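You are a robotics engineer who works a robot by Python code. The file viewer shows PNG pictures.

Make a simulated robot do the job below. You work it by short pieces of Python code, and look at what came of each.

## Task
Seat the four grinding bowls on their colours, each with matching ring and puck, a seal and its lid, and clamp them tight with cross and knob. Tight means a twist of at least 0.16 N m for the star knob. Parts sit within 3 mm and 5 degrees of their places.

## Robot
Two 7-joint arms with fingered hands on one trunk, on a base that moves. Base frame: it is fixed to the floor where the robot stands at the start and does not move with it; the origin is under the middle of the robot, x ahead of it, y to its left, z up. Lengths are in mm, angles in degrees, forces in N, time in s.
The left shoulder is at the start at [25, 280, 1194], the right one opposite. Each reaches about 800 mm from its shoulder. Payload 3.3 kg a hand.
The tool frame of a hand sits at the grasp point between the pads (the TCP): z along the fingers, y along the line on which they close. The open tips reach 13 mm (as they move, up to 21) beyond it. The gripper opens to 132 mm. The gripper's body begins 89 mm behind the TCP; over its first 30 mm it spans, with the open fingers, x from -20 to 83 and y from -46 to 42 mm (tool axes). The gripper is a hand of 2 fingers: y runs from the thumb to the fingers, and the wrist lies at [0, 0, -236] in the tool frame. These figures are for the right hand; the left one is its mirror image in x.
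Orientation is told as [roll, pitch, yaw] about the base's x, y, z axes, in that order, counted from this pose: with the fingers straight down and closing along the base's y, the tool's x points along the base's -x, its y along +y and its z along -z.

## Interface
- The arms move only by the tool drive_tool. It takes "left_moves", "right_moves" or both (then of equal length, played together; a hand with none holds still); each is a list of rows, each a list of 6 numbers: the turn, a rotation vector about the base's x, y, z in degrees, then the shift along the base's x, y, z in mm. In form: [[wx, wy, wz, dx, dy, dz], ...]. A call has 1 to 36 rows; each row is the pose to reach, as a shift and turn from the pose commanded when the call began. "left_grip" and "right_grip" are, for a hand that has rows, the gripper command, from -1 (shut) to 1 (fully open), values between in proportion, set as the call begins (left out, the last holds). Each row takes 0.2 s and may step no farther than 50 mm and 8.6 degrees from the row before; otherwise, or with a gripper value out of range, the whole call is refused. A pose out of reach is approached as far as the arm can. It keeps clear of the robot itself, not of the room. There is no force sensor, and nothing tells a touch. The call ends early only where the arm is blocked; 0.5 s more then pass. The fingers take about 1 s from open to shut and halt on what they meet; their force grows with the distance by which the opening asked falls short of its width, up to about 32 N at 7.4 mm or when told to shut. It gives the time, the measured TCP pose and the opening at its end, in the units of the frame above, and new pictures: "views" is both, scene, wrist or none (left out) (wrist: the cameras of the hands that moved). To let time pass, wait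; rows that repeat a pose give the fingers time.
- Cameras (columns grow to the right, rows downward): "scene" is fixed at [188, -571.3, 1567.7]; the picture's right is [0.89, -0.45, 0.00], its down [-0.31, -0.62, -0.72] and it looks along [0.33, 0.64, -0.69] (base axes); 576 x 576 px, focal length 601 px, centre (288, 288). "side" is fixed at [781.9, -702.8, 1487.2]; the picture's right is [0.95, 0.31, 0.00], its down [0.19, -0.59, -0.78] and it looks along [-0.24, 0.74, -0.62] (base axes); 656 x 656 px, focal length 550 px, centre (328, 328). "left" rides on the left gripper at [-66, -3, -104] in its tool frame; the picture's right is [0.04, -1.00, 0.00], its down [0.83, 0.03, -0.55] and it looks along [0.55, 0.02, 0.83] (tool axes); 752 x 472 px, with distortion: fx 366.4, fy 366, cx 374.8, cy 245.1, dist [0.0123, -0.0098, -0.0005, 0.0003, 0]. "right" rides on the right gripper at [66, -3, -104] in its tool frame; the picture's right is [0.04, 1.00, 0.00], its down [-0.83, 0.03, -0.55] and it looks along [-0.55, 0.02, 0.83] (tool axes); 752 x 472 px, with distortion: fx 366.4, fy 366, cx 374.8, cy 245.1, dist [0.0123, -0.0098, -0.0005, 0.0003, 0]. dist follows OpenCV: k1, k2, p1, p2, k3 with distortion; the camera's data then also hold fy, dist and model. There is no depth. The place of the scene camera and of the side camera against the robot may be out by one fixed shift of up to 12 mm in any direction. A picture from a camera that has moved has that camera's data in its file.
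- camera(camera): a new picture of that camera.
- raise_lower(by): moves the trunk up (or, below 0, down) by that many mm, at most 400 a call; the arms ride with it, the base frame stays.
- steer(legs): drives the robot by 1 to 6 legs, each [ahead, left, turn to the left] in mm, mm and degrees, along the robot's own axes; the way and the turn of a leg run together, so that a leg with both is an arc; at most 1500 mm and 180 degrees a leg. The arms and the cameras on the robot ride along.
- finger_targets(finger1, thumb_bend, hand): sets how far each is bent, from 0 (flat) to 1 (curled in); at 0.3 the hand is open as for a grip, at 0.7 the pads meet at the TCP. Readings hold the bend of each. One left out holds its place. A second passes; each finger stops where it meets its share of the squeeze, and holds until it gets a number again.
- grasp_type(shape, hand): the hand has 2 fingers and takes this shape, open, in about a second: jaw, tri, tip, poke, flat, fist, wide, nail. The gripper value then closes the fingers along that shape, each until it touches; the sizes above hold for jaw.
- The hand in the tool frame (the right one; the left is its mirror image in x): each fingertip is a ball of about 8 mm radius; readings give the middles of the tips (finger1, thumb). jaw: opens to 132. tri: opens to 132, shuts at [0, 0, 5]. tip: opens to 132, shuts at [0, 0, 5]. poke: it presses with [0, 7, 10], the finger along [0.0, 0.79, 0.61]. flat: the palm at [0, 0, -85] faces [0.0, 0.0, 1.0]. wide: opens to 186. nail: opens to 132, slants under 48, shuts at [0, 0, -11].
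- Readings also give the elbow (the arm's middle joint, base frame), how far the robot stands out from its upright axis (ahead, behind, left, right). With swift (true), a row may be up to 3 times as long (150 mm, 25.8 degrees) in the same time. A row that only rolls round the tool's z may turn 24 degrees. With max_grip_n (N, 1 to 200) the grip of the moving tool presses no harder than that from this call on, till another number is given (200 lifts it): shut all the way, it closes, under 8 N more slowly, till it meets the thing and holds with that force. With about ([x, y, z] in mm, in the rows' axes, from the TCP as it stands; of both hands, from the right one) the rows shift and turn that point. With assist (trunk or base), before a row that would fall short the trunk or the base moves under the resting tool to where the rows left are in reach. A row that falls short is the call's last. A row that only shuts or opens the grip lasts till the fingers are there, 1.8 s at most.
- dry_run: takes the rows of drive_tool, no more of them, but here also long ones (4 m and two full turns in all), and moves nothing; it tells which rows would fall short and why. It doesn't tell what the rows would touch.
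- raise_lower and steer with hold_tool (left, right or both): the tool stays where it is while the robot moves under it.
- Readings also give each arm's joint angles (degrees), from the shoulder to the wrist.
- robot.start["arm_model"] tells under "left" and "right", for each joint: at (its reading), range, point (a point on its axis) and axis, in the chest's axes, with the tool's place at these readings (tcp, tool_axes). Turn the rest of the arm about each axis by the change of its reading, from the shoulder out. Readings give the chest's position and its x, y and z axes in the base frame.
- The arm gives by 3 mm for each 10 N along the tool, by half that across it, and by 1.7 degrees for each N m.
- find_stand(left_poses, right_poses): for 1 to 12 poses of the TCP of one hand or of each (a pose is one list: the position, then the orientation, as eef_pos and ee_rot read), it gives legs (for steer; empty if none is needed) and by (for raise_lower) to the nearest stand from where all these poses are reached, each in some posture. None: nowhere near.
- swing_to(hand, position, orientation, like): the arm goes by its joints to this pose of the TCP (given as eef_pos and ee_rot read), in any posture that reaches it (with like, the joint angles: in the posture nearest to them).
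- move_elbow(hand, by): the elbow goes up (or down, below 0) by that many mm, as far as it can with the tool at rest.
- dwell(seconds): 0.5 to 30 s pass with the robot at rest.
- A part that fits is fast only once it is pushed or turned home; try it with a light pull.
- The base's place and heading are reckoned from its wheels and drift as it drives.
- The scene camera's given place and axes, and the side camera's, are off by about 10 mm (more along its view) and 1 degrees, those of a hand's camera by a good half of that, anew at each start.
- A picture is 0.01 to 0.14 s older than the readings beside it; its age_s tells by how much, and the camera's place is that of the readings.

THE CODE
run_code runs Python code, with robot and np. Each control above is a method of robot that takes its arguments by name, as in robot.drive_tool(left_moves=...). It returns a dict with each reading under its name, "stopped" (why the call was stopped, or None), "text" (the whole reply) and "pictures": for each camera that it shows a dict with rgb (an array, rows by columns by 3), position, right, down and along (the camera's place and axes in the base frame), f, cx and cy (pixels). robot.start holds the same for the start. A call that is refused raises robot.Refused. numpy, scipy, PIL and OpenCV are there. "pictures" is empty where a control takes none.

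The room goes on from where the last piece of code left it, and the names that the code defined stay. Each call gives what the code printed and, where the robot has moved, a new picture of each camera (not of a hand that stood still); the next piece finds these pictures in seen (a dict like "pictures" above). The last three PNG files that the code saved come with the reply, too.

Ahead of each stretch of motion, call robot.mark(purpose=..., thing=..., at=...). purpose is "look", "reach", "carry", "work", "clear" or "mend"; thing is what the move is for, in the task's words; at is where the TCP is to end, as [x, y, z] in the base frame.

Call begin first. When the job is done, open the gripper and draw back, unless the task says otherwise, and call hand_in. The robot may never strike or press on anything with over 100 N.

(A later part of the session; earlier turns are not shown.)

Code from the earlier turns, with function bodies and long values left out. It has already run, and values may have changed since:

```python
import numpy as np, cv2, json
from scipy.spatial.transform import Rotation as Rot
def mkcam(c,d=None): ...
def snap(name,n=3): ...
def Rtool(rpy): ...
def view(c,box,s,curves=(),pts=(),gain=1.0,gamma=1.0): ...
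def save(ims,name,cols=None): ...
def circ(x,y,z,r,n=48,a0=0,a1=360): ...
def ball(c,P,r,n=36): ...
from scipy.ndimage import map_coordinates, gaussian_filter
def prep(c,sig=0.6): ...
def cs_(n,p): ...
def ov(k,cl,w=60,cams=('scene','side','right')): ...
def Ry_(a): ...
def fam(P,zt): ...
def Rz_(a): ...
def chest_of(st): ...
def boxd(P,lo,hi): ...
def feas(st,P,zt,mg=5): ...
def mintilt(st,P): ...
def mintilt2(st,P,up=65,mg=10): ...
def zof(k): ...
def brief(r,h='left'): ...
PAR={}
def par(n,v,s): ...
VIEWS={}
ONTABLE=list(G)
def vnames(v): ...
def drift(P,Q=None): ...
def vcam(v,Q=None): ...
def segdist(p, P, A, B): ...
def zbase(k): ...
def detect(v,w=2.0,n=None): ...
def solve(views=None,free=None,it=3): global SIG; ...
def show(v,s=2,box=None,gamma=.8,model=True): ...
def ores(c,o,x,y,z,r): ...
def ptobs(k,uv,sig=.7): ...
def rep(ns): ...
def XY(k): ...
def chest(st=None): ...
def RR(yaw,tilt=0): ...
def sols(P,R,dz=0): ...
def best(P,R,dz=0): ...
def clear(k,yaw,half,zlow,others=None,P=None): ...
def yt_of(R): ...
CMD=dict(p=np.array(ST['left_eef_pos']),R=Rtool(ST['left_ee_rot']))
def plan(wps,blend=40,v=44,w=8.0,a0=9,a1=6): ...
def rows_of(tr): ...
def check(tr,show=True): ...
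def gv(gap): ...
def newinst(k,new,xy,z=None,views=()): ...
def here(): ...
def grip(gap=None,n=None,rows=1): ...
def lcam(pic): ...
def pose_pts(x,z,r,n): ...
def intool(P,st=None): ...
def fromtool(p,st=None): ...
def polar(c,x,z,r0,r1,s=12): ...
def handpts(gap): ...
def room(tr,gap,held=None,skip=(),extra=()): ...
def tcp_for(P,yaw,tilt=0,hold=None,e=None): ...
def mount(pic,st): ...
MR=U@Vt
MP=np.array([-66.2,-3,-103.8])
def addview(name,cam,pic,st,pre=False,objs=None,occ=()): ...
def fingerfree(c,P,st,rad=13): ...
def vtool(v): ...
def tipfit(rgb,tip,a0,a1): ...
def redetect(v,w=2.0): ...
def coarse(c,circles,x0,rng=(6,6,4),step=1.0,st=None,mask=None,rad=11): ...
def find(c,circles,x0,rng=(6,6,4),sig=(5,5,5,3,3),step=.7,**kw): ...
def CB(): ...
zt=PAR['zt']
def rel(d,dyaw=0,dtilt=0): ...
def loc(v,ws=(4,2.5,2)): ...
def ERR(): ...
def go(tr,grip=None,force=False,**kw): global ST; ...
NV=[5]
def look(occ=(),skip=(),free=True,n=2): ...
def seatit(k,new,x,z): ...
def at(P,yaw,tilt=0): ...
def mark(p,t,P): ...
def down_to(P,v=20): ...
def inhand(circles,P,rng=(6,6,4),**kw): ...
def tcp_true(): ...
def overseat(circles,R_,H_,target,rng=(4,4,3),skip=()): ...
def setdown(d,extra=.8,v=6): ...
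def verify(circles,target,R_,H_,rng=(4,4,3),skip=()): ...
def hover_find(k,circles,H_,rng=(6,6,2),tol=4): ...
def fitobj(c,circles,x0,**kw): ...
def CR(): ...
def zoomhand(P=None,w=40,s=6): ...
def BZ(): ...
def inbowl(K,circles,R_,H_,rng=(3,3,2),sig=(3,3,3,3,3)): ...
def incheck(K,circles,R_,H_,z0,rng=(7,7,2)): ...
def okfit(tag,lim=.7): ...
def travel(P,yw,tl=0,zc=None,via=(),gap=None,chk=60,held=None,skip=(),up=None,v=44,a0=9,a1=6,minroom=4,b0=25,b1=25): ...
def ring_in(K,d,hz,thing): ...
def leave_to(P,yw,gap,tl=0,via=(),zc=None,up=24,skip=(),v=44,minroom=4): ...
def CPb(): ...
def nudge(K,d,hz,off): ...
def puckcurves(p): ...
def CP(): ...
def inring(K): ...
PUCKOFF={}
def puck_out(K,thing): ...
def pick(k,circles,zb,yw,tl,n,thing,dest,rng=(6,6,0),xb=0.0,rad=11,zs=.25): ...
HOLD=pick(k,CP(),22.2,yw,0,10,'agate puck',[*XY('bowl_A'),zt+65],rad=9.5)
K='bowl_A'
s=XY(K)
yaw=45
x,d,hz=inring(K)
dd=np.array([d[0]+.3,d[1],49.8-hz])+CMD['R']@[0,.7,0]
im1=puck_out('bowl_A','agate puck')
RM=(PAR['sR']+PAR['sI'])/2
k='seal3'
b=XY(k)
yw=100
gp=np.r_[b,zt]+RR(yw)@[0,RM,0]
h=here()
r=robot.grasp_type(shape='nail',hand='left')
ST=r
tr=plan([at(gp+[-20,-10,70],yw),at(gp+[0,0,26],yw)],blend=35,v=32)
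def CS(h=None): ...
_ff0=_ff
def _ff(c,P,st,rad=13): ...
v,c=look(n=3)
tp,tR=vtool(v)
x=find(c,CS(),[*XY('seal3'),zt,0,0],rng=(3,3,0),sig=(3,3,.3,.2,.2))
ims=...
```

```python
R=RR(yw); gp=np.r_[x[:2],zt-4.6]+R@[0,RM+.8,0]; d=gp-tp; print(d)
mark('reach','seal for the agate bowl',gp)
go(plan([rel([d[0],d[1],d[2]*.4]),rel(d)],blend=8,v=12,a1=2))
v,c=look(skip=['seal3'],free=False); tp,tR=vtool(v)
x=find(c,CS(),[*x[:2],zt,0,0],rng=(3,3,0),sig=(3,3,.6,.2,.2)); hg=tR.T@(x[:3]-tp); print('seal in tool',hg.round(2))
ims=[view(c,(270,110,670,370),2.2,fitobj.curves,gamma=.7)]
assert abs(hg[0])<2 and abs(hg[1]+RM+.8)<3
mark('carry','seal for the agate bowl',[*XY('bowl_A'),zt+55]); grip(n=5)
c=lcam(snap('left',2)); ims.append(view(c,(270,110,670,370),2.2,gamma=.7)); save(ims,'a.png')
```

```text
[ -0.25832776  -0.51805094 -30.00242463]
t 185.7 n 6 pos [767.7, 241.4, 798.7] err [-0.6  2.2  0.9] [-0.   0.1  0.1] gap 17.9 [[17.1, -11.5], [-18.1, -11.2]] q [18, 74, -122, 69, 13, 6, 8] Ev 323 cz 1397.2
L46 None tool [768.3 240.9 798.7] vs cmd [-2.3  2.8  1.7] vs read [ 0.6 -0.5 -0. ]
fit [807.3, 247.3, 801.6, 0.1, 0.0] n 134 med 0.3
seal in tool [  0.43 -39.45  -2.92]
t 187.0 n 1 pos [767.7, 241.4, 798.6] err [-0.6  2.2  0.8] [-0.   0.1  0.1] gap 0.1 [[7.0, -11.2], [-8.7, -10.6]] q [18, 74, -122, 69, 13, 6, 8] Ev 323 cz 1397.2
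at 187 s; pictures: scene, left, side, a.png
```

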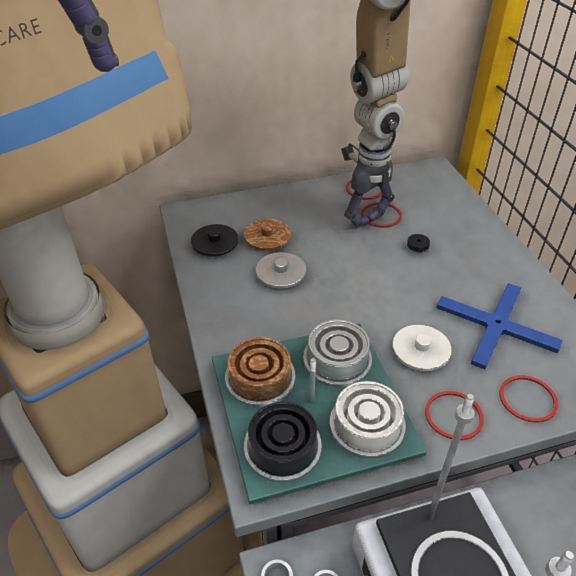

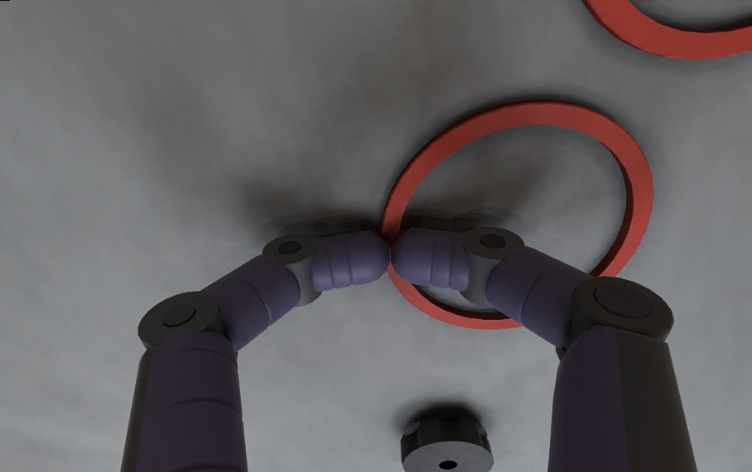

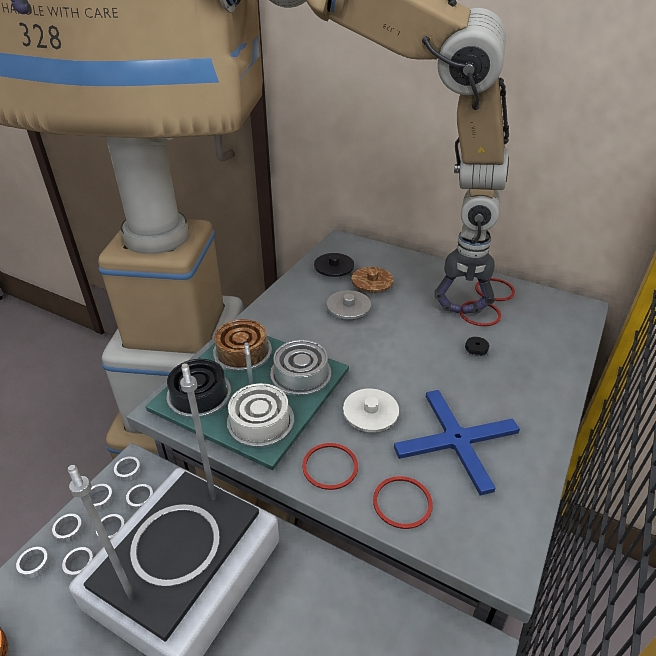

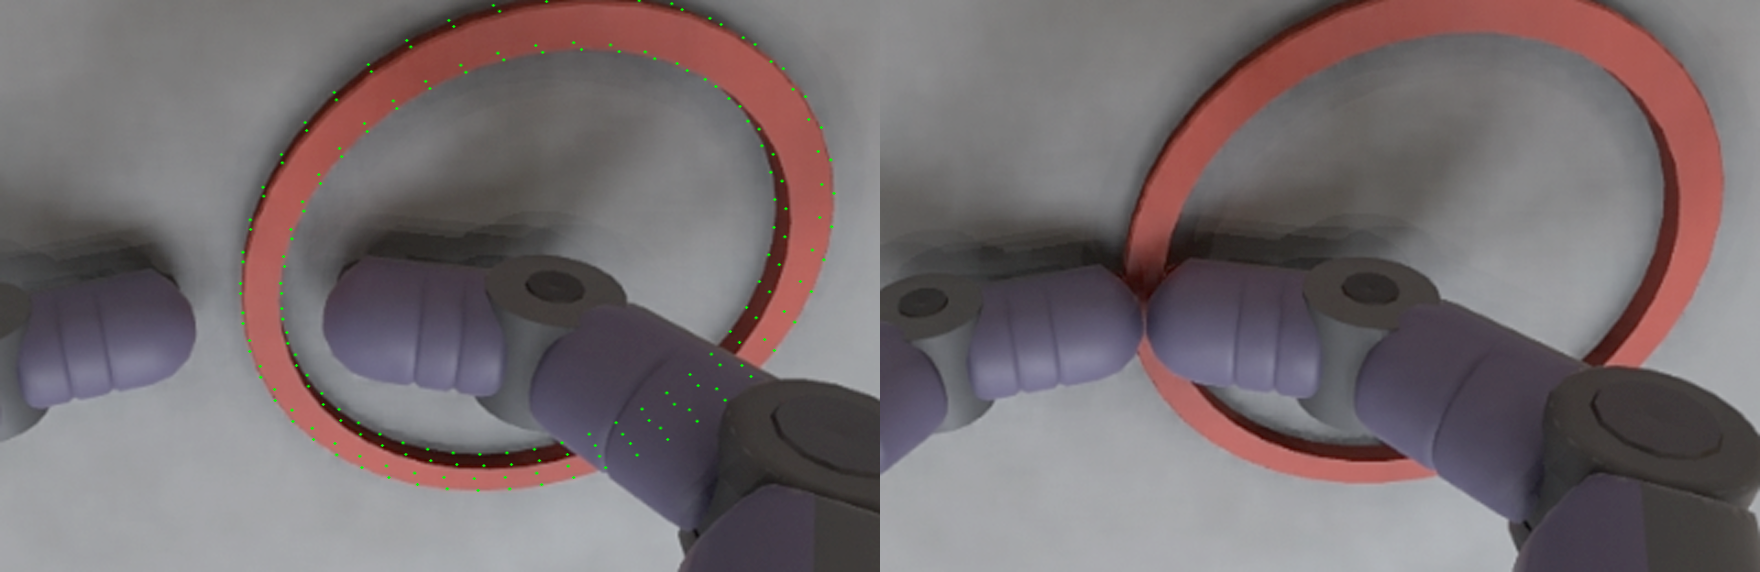

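```python
hg=inhand(CS(),hg,rng=(4,3,1),sig=(3,3,1,2,2))
go(np.array([rel([0,0,z]) for z in(4,12,20,28)]),force=True)
c=lcam(snap('left',2)); save([view(c,(270,60,700,370),2,gamma=.7)]+zoomhand(tcp_true()+RR(yw)@[0,-25,0],w=36,s=8),'a.png')
```

```text
fit [808.1, 248.8, 801.6, -0.1, 0.2] n 110 med 0.3
hold [ -1.58 -40.01  -2.99]
t 188.5 n 4 pos [768.3, 239.2, 825.9] err [ 0.  -0.   0.1] [-0.   0.1  0. ] gap 0.1 [[7.0, -11.2], [-8.7, -10.6]] q [21, 81, -122, 77, 10, 4, 3] Ev 333 cz 1397.2
at 188 s; pictures: scene, left, side
```

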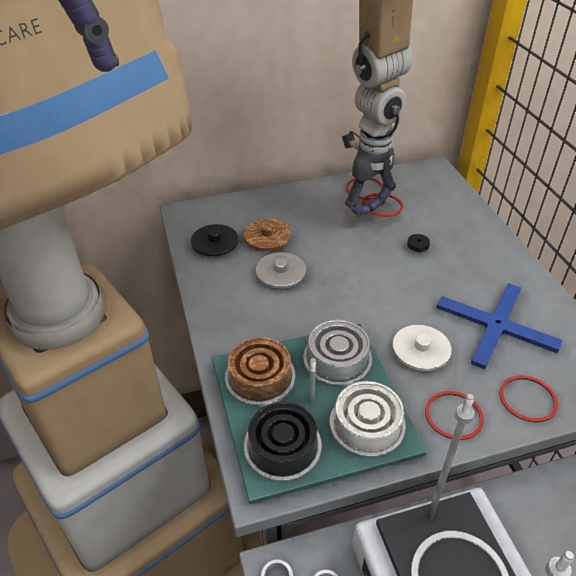

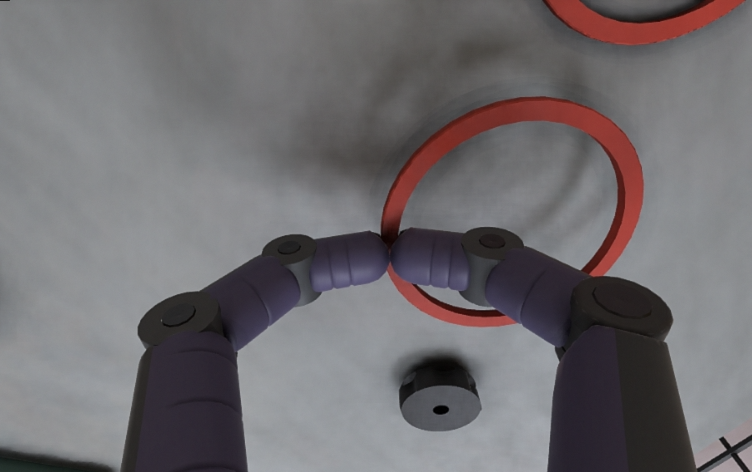

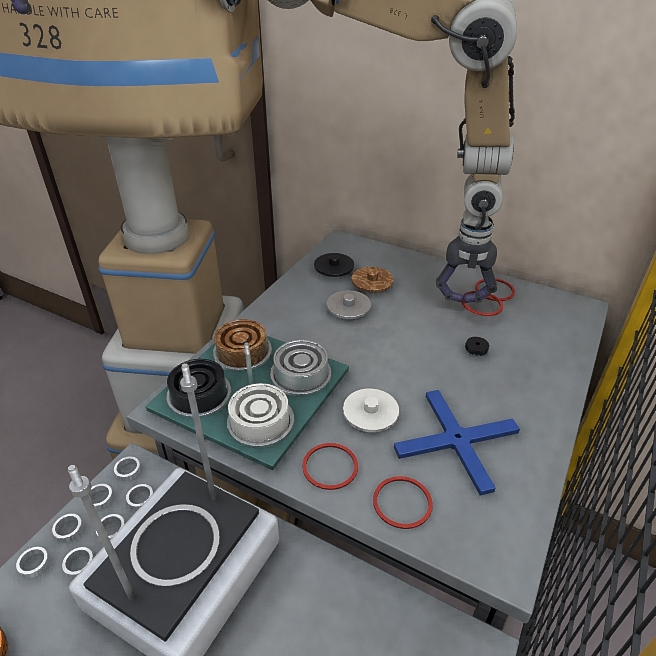

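```python
def sealfit(c,tp,tR,hold,tilt=(0,0)):
    bestx=None
    for dr in(0,4,8):
        s=np.sign(hold[1]); ax=np.cross([0,0,1],tR[:,1]*s)   # droop of the far side
        w=ax[:2]*dr; P=tp+tR@(hold+[0,0,39*np.sin(np.radians(dr))])
        x=find(c,CS(),[*P,*w],rng=(4,2,2),sig=(4,4,4,5,5),verbose=False); sc=(fitobj.med+.1)/len(fitobj.e)
        if bestx is None or sc<bestx[0]: bestx=(sc,x,fitobj.curves,fitobj.med,len(fitobj.e))
    _,x,fitobj.curves,med,n=bestx
    Rm=Rot.from_rotvec(np.radians([x[3],x[4],0])).as_matrix(); u=tR[:,1]*np.sign(hold[1]); far=x[:3]+Rm@u*39; near=x[:3]-Rm@u*39; sd=(Rm@tR[:,0])[2]*39
    print('seal',x.round(1),'n',n,'med',round(med,2),'in tool',(tR.T@(x[:3]-tp)).round(1),'near/far z vs tcp',round(near[2]-tp[2],1),round(far[2]-tp[2],1),'side',round(sd,1))
    return x,near,far
def rawtool(pic):
    c0=mkcam(pic); R=c0['R'].T@MR; return c0['p']-R@MP,R
pic=snap('left',2); tp,tR=rawtool(pic); x,near,far=sealfit(lcam(pic),tp,tR,hg); HOLD=tR.T@(x[:3]-tp); HG=hg
K='bowl_A'; s=XY(K); yaw=125; end=tcp_for([*s,BZ()+41+10],yaw)
h=here(); tr=plan([[*h[:2],zt+80,*h[3:]],[560,110,zt+92,112,0],[end[0]+10,end[1]+25,zt+88,yaw,0],end],blend=[30,80,18],v=34,a0=4,a1=3)
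print(room(tr,10,(HOLD,42,3),skip=['seal3'],))
go(tr); ONTABLE.remove('seal3')
def sealover(K):
    v,c=look(skip=[K]); tp,tR=vtool(v); x,near,far=sealfit(c,tp,tR,HG); cs=list(fitobj.curves)
    def msk(P):
        X=c['p']+(P-c['p'])*((x[2]+1.5-c['p'][2])/(P[:,2]-c['p'][2]))[:,None]; r=np.hypot(X[:,0]-x[0],X[:,1]-x[1]); return (r<32.5)|(r>44.5)
    xb=find(c,CB(),[*XY(K),BZ(),0,0],rng=(1,1,0),step=.5,sig=(.7,.7,.2,.1,.1),mask=msk)
    print('bowl vs map',(xb[:2]-XY(K)).round(2),'seal to bowl',(xb[:2]-x[:2]).round(2),'near/far over base',round(near[2]-xb[2],1),round(far[2]-xb[2],1),'tcp',round(tp[2]-xb[2],1))
    sealover.img=view(c,(80,40,700,380),1.8,cs+[(a,(255,255,0)) for a in fitobj.curves],gamma=.75); return x,xb,tp
x,xb,tp=sealover(K); save(sealover.img,'a.png')
```

```text
seal [806.8 249.3 827.1  -1.9   2.9] n 123 med 0.3 in tool [ -1.6 -39.8  -0.7] near/far z vs tcp 2.8 -1.5 side 1.0
{'bowl_A': -6, 'seal4': 23, 'seat_a': 29, 'bowl_K': 34}
t 193.8 n 25 pos [377.4, -52.8, 867.2] err [1.6 0.2 0.4] [ 0.2  0.  -0. ] gap 0.1 [[7.0, -11.2], [-8.7, -10.6]] q [59, 21, -112, 108, -66, -37, 107] Ev 45 cz 1394.9
L47 (280, 0.37) tool [376.4 -52.4 867.2] vs cmd [-1.8  1.7  1.2] vs read [-1.   0.4 -0. ]
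seal [407.3 -27.8 864.5  -6.3   3.8] n 103 med 0.3 in tool [ -2.5 -39.4   2.8] near/far z vs tcp 1.8 -7.2 side 1.9
fit [407.3, -28.8, 816.5, 0.0, 0.0] n 40 med 0.61
bowl vs map [-0.26  0.03] seal to bowl [-0.01 -1.06] near/far over base 52.5 43.5 tcp 50.7
at 194 s; pictures: scene, left, side, a.png
```

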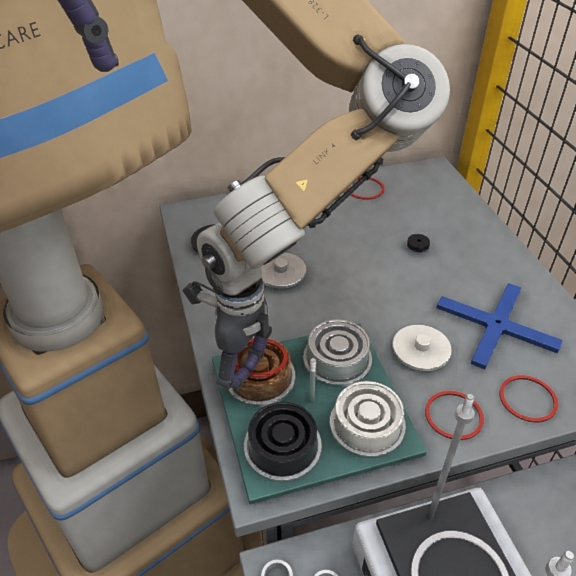

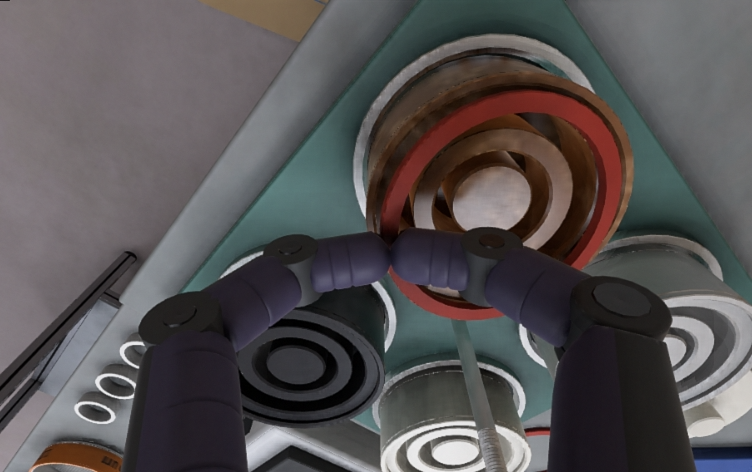

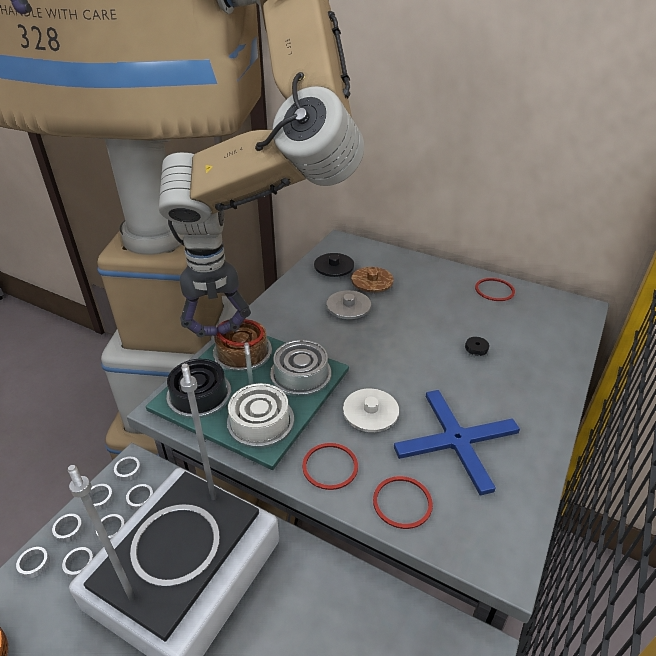

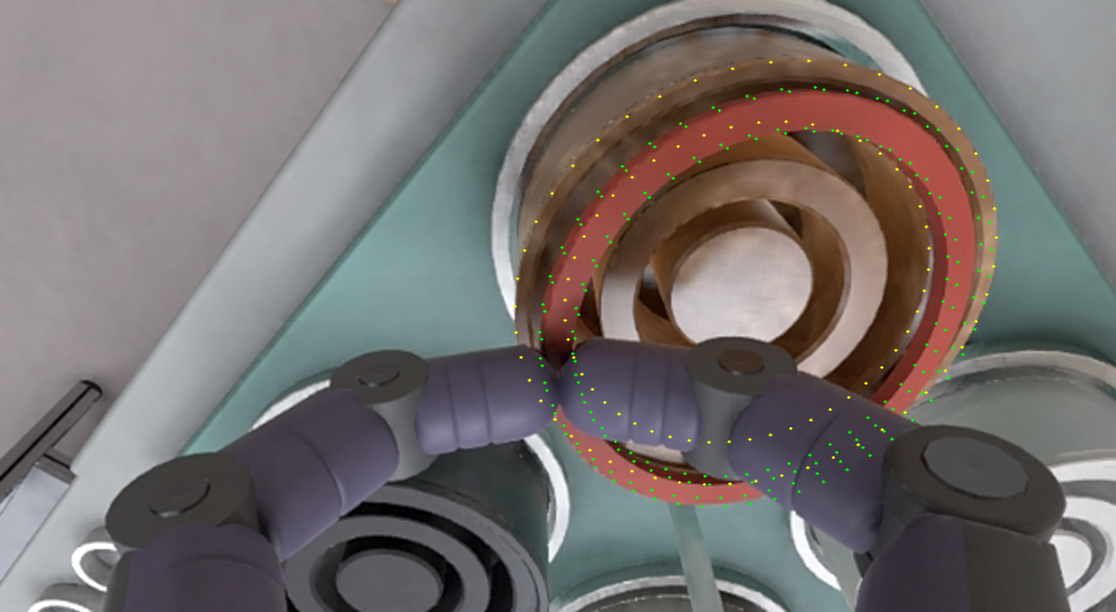

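```python
d=np.r_[xb[:2]-x[:2],xb[2]+38.4-tp[2]]
go(plan([rel([d[0],d[1],-1.5]),rel(d)],blend=1,v=4,a0=2,a1=1.5))
x,xb,tp=sealover(K); save(sealover.img,'a.png')
```

```text
t 195.1 n 5 pos [375.2, -53.3, 854.2] err [-0.8  0.2 -0.4] [0.2 0.  0.1] gap 0.1 [[7.0, -11.2], [-8.7, -10.6]] q [57, 21, -112, 104, -64, -38, 104] Ev 43 cz 1394.9
L48 (234, 0.43) tool [375.4 -53.8 854.2] vs cmd [-2.8  1.4  0.5] vs read [ 0.2 -0.5 -0. ]
seal [406.4 -29.3 856.6  -0.8  -0.4] n 102 med 0.39 in tool [ -2.4 -39.4  -2.4] near/far z vs tcp 2.5 2.4 side 0.4
fit [407.7, -28.6, 816.4, 0.0, 0.0] n 53 med 0.29
bowl vs map [0.16 0.23] seal to bowl [1.29 0.68] near/far over base 40.4 40.2 tcp 37.8
at 195 s; pictures: scene, left, side, a.png
```

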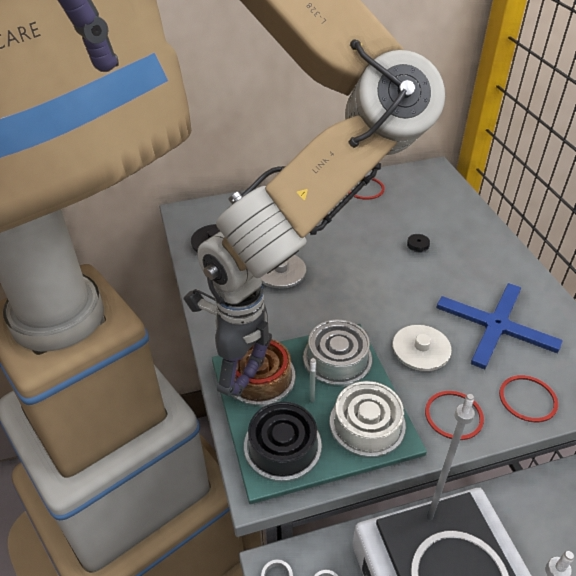

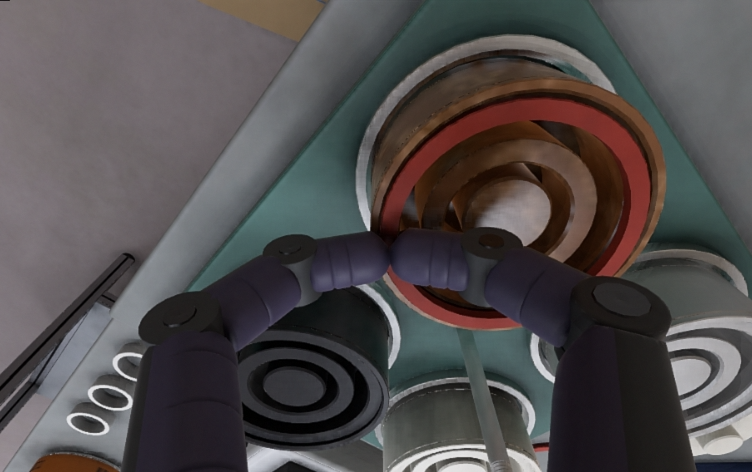

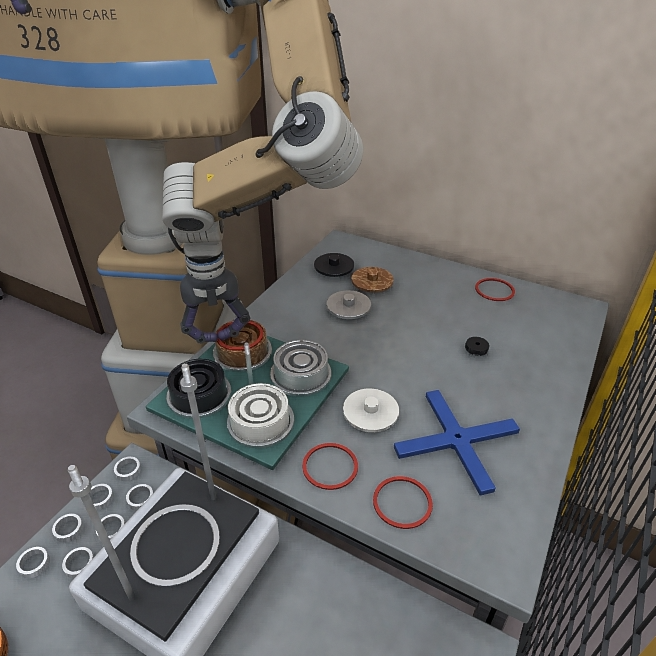

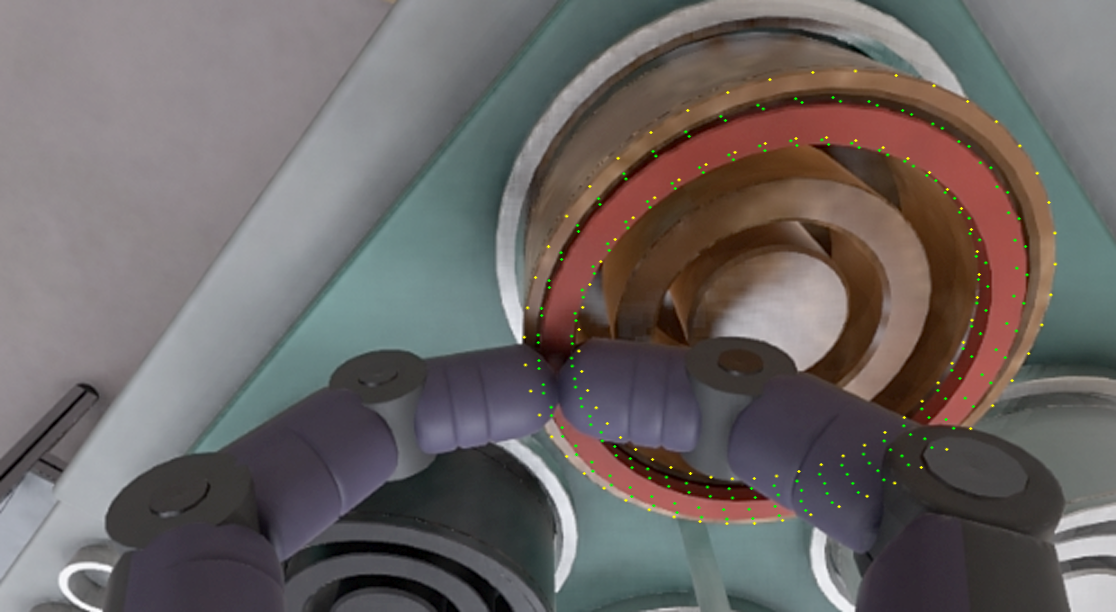

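```python
d=np.r_[(xb[:2]-x[:2])*1.1,.2]
go(np.array([rel(d)]),force=True)
x,xb,tp=sealover(K); im1=sealover.img
if np.linalg.norm(xb[:2]-x[:2])<.9:
    mark('clear','seal for the agate bowl',CMD['p']); grip(18)
    x,xb,tp=sealover(K); save([im1,sealover.img],'a.png',1)
else: save(im1,'a.png')
```

```text
t 195.8 n 1 pos [378.1, -54.1, 854.1] err [ 0.9 -1.3 -0.6] [0.2 0.  0.1] gap 0.1 [[7.0, -11.2], [-8.7, -10.6]] q [57, 21, -112, 105, -64, -38, 103] Ev 52 cz 1394.9
L49 (234, 0.44) tool [377.  -53.4 854.7] vs cmd [-2.6  1.   0.8] vs read [-1.1  0.7  0.6]
seal [408.4 -29.1 856.3  -1.5  -0.6] n 100 med 0.39 in tool [ -2.  -39.7  -1.6] near/far z vs tcp 1.8 1.4 side 0.9
fit [407.5, -28.6, 816.4, 0.0, 0.0] n 68 med 0.45
bowl vs map [-0.07  0.26] seal to bowl [-0.93  0.53] near/far over base 40.1 39.7 tcp 38.3
at 196 s; pictures: scene, side, a.png
```

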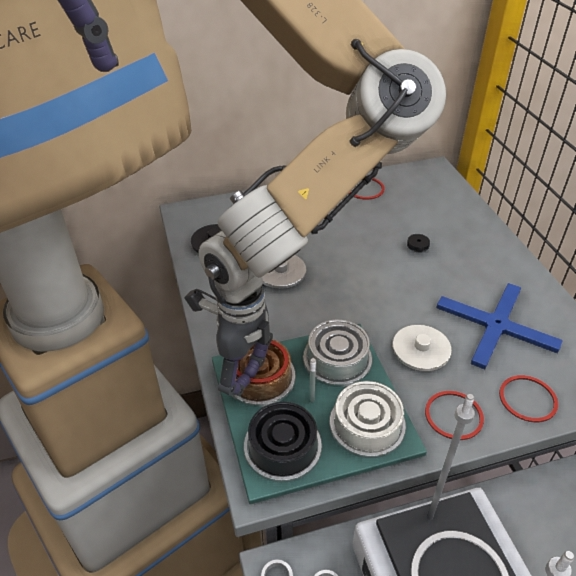

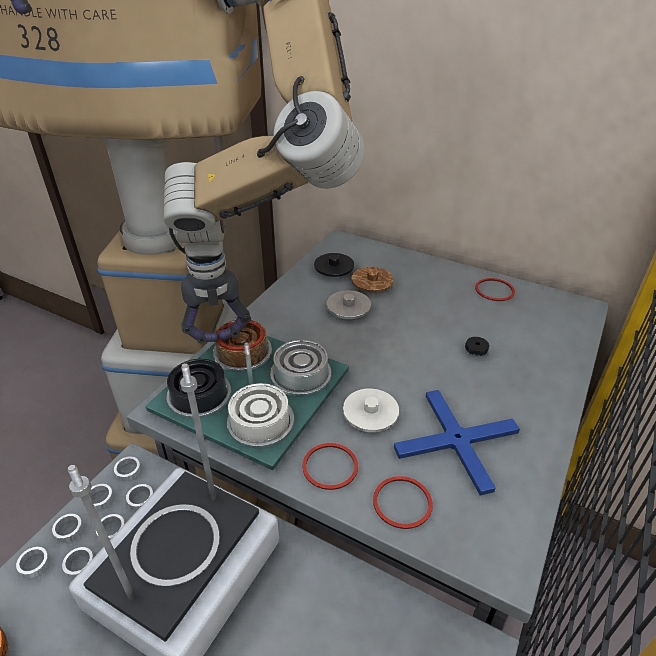

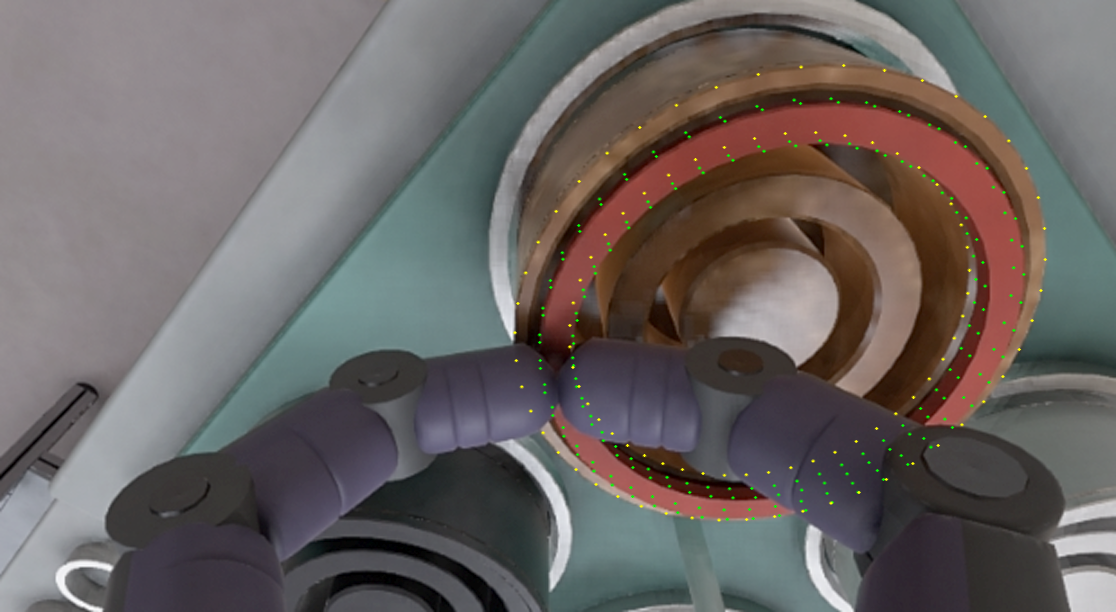

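```python
go(np.array([rel([-.55,.55,0])]),force=True)
mark('clear','seal for the agate bowl',CMD['p']); grip(18)
x,xb,tp=sealover(K)
c=vcam(VIEWS[f'L{NV[0]}']); save([view(c,(340,50,690,350),3.2,gamma=.75)],'a.png'); save([polar(c,xb,41.1,32,50)],'b.png')
```

```text
t 196.2 n 1 pos [377.7, -52.3, 855.7] err [1.2 0.1 1.1] [0.2 0.  0.1] gap 0.1 [[7.0, -11.2], [-8.7, -10.6]] q [57, 21, -112, 105, -64, -38, 104] Ev 53 cz 1394.9
t 197.4 n 1 pos [377.5, -52.3, 855.8] err [1.  0.1 1.2] [ 0.2  0.  -0. ] gap 16.9 [[17.1, -11.1], [-18.2, -11.3]] q [57, 21, -112, 105, -64, -38, 104] Ev 53 cz 1394.9
L50 (247, 0.34) tool [376.6 -52.3 854.3] vs cmd [-2.4  1.6  0.4] vs read [-0.9 -0.  -1.5]
seal [408.2 -28.7 856.2  -2.3   4. ] n 94 med 0.36 in tool [ -1.4 -39.4  -1.8] near/far z vs tcp 4.9 -1.1 side -0.5
fit [407.5, -28.6, 816.5, -0.0, 0.0] n 80 med 0.31
bowl vs map [-0.06  0.2 ] seal to bowl [-0.73  0.01] near/far over base 42.7 36.6 tcp 37.8
at 197 s; pictures: scene, left, side, a.png, b.png
```

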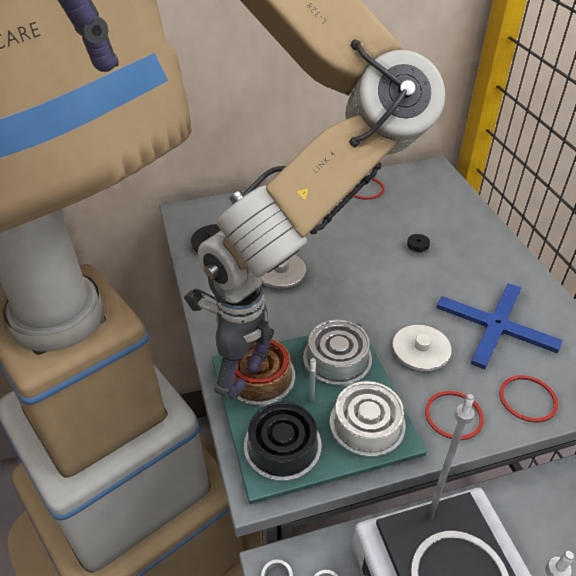

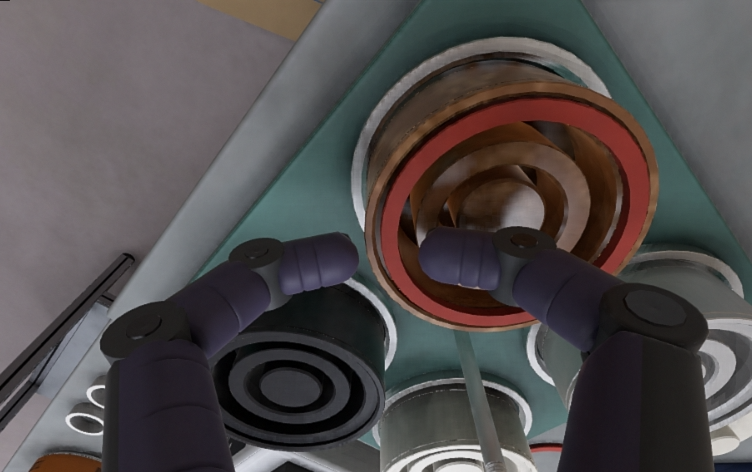

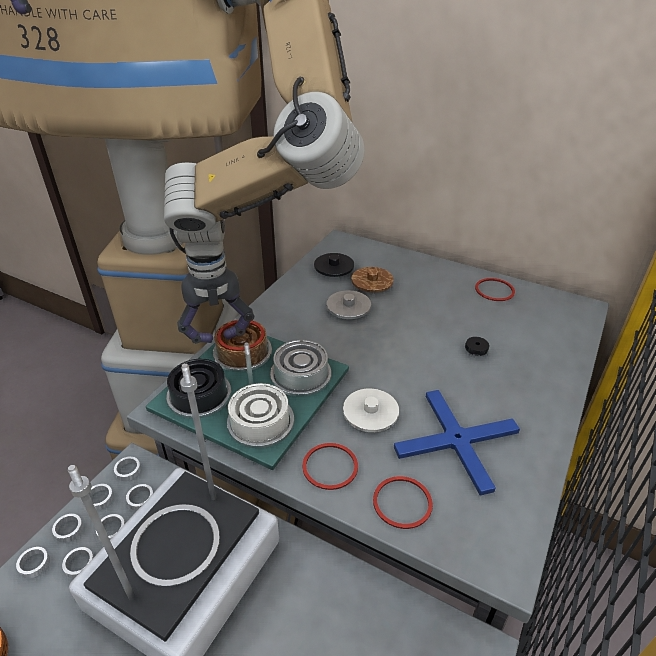

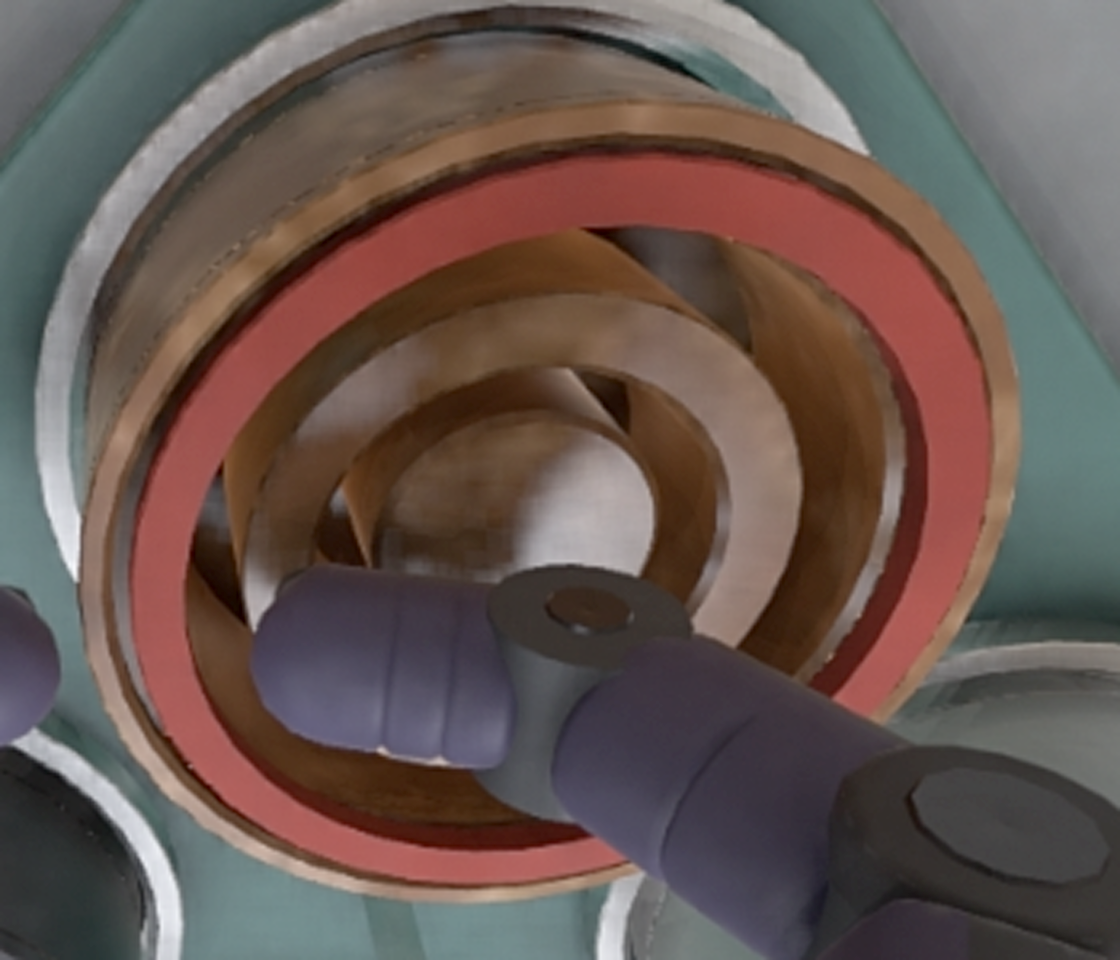

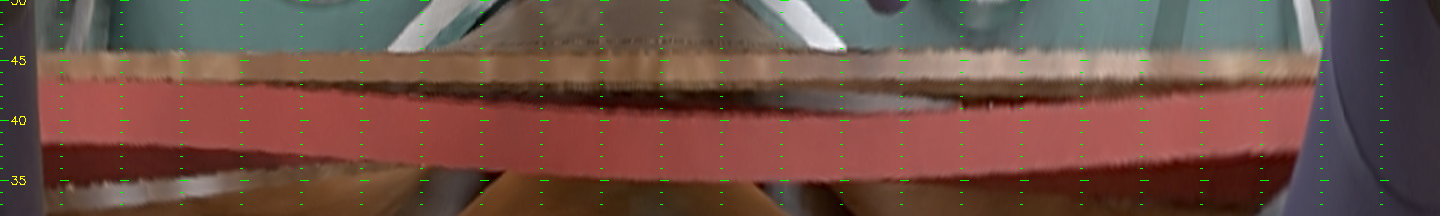

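```python
def redcam(c):
    im=c['rgb'].astype(np.float32); rg=im[...,0]-im[...,1]; sat=(im[...,0]-im[...,1])-2*np.clip(im[...,1]-im[...,2]-6,0,None)
    top=np.percentile(sat[sat>45],70); f=gaussian_filter(np.clip((sat-.62*top)/(.3*top),0,1)*100,.6)
    o={k:v for k,v in c.items() if k not in('F','Gx','Gy')}; o['F']=np.stack([f]*3); return o
def CT(): return [(2.9,41.35,0),(2.9,35.75,0)]
def sealfit(c,tp,tR,hold,drs=(0,4,8)):
    bestx=None; c=redcam(c)
    for dr in drs:
        s=np.sign(hold[1]); ax=np.cross([0,0,1],tR[:,1]*s); w=ax[:2]*dr; P=tp+tR@(hold+[0,0,39*np.sin(np.radians(dr))])
        x=find(c,CT(),[*P,*w],rng=(4,2,2),sig=(5,5,5,6,6),verbose=False); sc=(fitobj.med+.1)/max(1,len(fitobj.e))
        if bestx is None or sc<bestx[0]: bestx=(sc,x,fitobj.curves,fitobj.med,len(fitobj.e))
    _,x,fitobj.curves,med,n=bestx
    Rm=Rot.from_rotvec(np.radians([x[3],x[4],0])).as_matrix(); u=tR[:,1]*np.sign(hold[1]); far=x[:3]+Rm@u*39; near=x[:3]-Rm@u*39; sd=(Rm@tR[:,0])[2]*39
    print('seal',x.round(1),'n',n,'med',round(med,2),'in tool',(tR.T@(x[:3]-tp)).round(1),'side',round(sd,1))
    return x,near,far
for n in['L45','L46','L47','L48','L49','L50']:
    v=VIEWS[n]; tp,tR=vtool(v); ST_=ST; ST=v['st']
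    x,near,far=sealfit(vcam(v),tp,tR,np.array([-1,-39.5,25.5 if n=='L45' else -2.5])); ST=ST_
    z0=zt if n in('L45','L46') else BZ(); print(n,'near/far',round(near[2]-z0,1),round(far[2]-z0,1),'off',(x[:2]-[407.5,-28.6]).round(1) if z0>zt else '')
```

```text
seal [806.5 246.6 801.8  -1.2  -1. ] n 104 med 0.65 in tool [  0.4 -39.2  25.3] side 0.9
L45 near/far -0.5 0.3 off 
seal [807.4 247.  801.5   0.4   0.2] n 106 med 0.33 in tool [  0.7 -39.5  -2.8] side -0.3
L46 near/far -0.3 -0.5 off 
seal [407.1 -28.4 862.8  -8.1   5.6] n 118 med 0.47 in tool [ -2.2 -38.9   4.5] side 2.1
L47 near/far 52.4 40.2 off [-0.4  0.2]
seal [406.8 -29.2 856.4  -1.6  -0.9] n 119 med 0.63 in tool [ -2.2 -39.9  -2.1] side 1.1
L48 near/far 40.0 39.8 off [-0.7 -0.6]
seal [408.4 -29.  856.6  -1.3  -0.1] n 116 med 0.59 in tool [ -2.1 -39.7  -1.9] side 0.6
L49 near/far 40.6 39.8 off [ 0.9 -0.4]
seal [408.  -27.9 856.1   0.    0.2] n 143 med 0.64 in tool [ -2.1 -39.7  -1.7] side -0.3
L50 near/far 39.6 39.6 off [0.5 0.7]
at 197 s; pictures: none, as the robot has not moved
```

```python
_hp=handpts
def handpts(gap):
    if ST['left_shape']!='nail': return _hp(gap)
    y=gap/2+8; out=[]
    for s in(1,-1):
        ch=np.array([[0,s*y,-11.5],[0,s*(y+21),-16],[0,s*(y+38),-42],[0,s*30,-88]])
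        for a,b_ in zip(ch[:-1],ch[1:]): out+=[(a+(b_-a)*t,8 if t==0 and a[2]>-12 else 10.5) for t in np.linspace(0,1,5)]
    out+=[(np.array([0,yy,zz]),26) for yy in(-20,0,20) for zz in(-110,-140)]+[(np.array([0,0,zz]),42) for zz in(-170,-200,-236)]+[(np.array([-68,yy,-106]),20) for yy in(-12,12)]
    return np.array([o[0] for o in out]),np.array([o[1] for o in out])
def seal_pick(k,yw,thing,dest,via=(),skip=(),up=22):
    global HG,HOLD
    R=RR(yw); gp=np.r_[XY(k),zt]+R@[0,RM+.8,0]; mark('reach',thing,gp)
    h=here(); tr=plan([[*h[:2],h[2]+up,*h[3:]]]+[list(a) for a in via]+[at(gp+[0,0,62],yw),at(gp+[0,0,18],yw)],blend=[14]+[70]*len(via)+[40])
    rm=room(tr[1:],18,skip=skip); print(rm); assert min(rm.values())>4; go(tr)
    v,c=look(skip=[k]); tp,tR=vtool(v); x=find(c,CS(),[*XY(k),zt,0,0],rng=(6,6,1),sig=(5,5,.8,.2,.2)); print('moved',(x[:2]-XY(k)).round(1))
    assert fitobj.med<.6 and np.linalg.norm(x[:2]-XY(k))<4 and abs(x[2]-zt)<2
    d=np.r_[x[:2],(x[2]+zt)/2-4.6]+R@[0,RM+.8,0]-tp
    go(plan([rel([d[0],d[1],d[2]*.4]),rel(d)],blend=6,v=11,a1=2))
    hg=inhand(CS(),np.array([0,-RM-.8,-3.5]),rng=(3,3,1),sig=(3,3,1.5,.3,.3)); assert abs(hg[0])<2.5 and abs(hg[1]+RM+.8)<3 and hg[2]<-2.2
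    mark('carry',thing,dest); grip(n=5)
    HG=inhand(CS(),hg,rng=(4,3,1),sig=(3,3,1,2,2))
    go(np.array([rel([0,0,z]) for z in(4,12,20,28)]),force=True)
    pic=snap('left',2); tp,tR=rawtool(pic); x,near,far=sealfit(lcam(pic),tp,tR,HG); HOLD=tR.T@(x[:3]-tp); print('near/far',round(near[2]-tp[2],1),round(far[2]-tp[2],1))
    assert fitobj.curves and abs(near[2]-tp[2]-2.5)<3, 'seal not held'
    ONTABLE.remove(k)
def seal_carry(K,yaw,via=(),zc=None):
    zc=zc or zt+90; s=XY(K); end=tcp_for([*s,0],yaw); end[2]=BZ()+54-ERR()[2]; h=here()
    tr=plan([[*h[:2],zt+80,*h[3:]]]+[list(a) for a in via]+[[*end[:2],zc,yaw,0],end],blend=[30]+[70]*len(via)+[20],v=36,a0=5,a1=3)
    rm=room(tr,4,(HOLD+[0,0,6],42,3),skip=[K]); print(rm); assert min(rm.values())>3
    go(tr); return sealover(K)
def seal_down(K,x,xb,tp,thing):
    d=np.r_[xb[:2]-x[:2],xb[2]+38.8-tp[2]]
    go(plan([rel([d[0],d[1],-2]),rel(d)],blend=1.5,v=5,a0=2.5,a1=1.5)); x,xb,tp=sealover(K)
    if np.linalg.norm(xb[:2]-x[:2])>1.1: go(np.array([rel(np.r_[(xb[:2]-x[:2])*.8,0])]),force=True); x,xb,tp=sealover(K)
    assert np.linalg.norm(xb[:2]-x[:2])<1.3
    mark('clear',thing,CMD['p']); grip(18); x,xb,tp=sealover(K)
    v=VIEWS[f'L{NV[0]}']; return view(vcam(v),(340,50,690,350),2.4,gamma=.75)
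seal_pick('seal4',160,'seal for the steel bowl',[*XY('bowl_S'),zt+55],via=[[520,110,zt+85,135,0]],skip=['bowl_A','seat_a'])
x,xb,tp=seal_carry('bowl_S',195); save(sealover.img,'a.png')
```

```text
{'seal4': 16, 'bowl_K': 34, 'seat_k': 52, 'wall': 53}
t 202.6 n 20 pos [818.5, 299.8, 821.4] err [0.9 0.5 1.5] [-0.   0.2 -0.2] gap 17.0 [[17.1, -11.1], [-18.2, -11.3]] q [2, 72, -120, 50, 28, 18, 77] Ev 346 cz 1395.1
L51 None tool [818.1 299.7 820.1] vs cmd [-1.9  1.8  0.9] vs read [-0.4 -0.1 -1.3]
fit [825.3, 339.9, 802.4, 0.0, -0.0] n 37 med 0.48
moved [-5.9  3.5]
Traceback (most recent call last):
  File "code64", line 39, in <module>
    seal_pick('seal4',160,'seal for the steel bowl',[*XY('bowl_S'),zt+55],via=[[520,110,zt+85,135,0]],skip=['bowl_A','seat_a'])
    ~~~~~~~~~^^^^^^^^^^^^^^^^^^^^^^^^^^^^^^^^^^^^^^^^^^^^^^^^^^^^^^^^^^^^^^^^^^^^^^^^^^^^^^^^^^^^^^^^^^^^^^^^^^^^^^^^^^^^^^^^^^
  File "code64", line 17, in seal_pick
    assert fitobj.med<.6 and np.linalg.norm(x[:2]-XY(k))<4 and abs(x[2]-zt)<2
           ^^^^^^^^^^^^^^^^^^^^^^^^^^^^^^^^^^^^^^^^^^^^^^^^^^^^^^^^^^^^^^^^^^
AssertionError
at 203 s; pictures: scene, left, side
```

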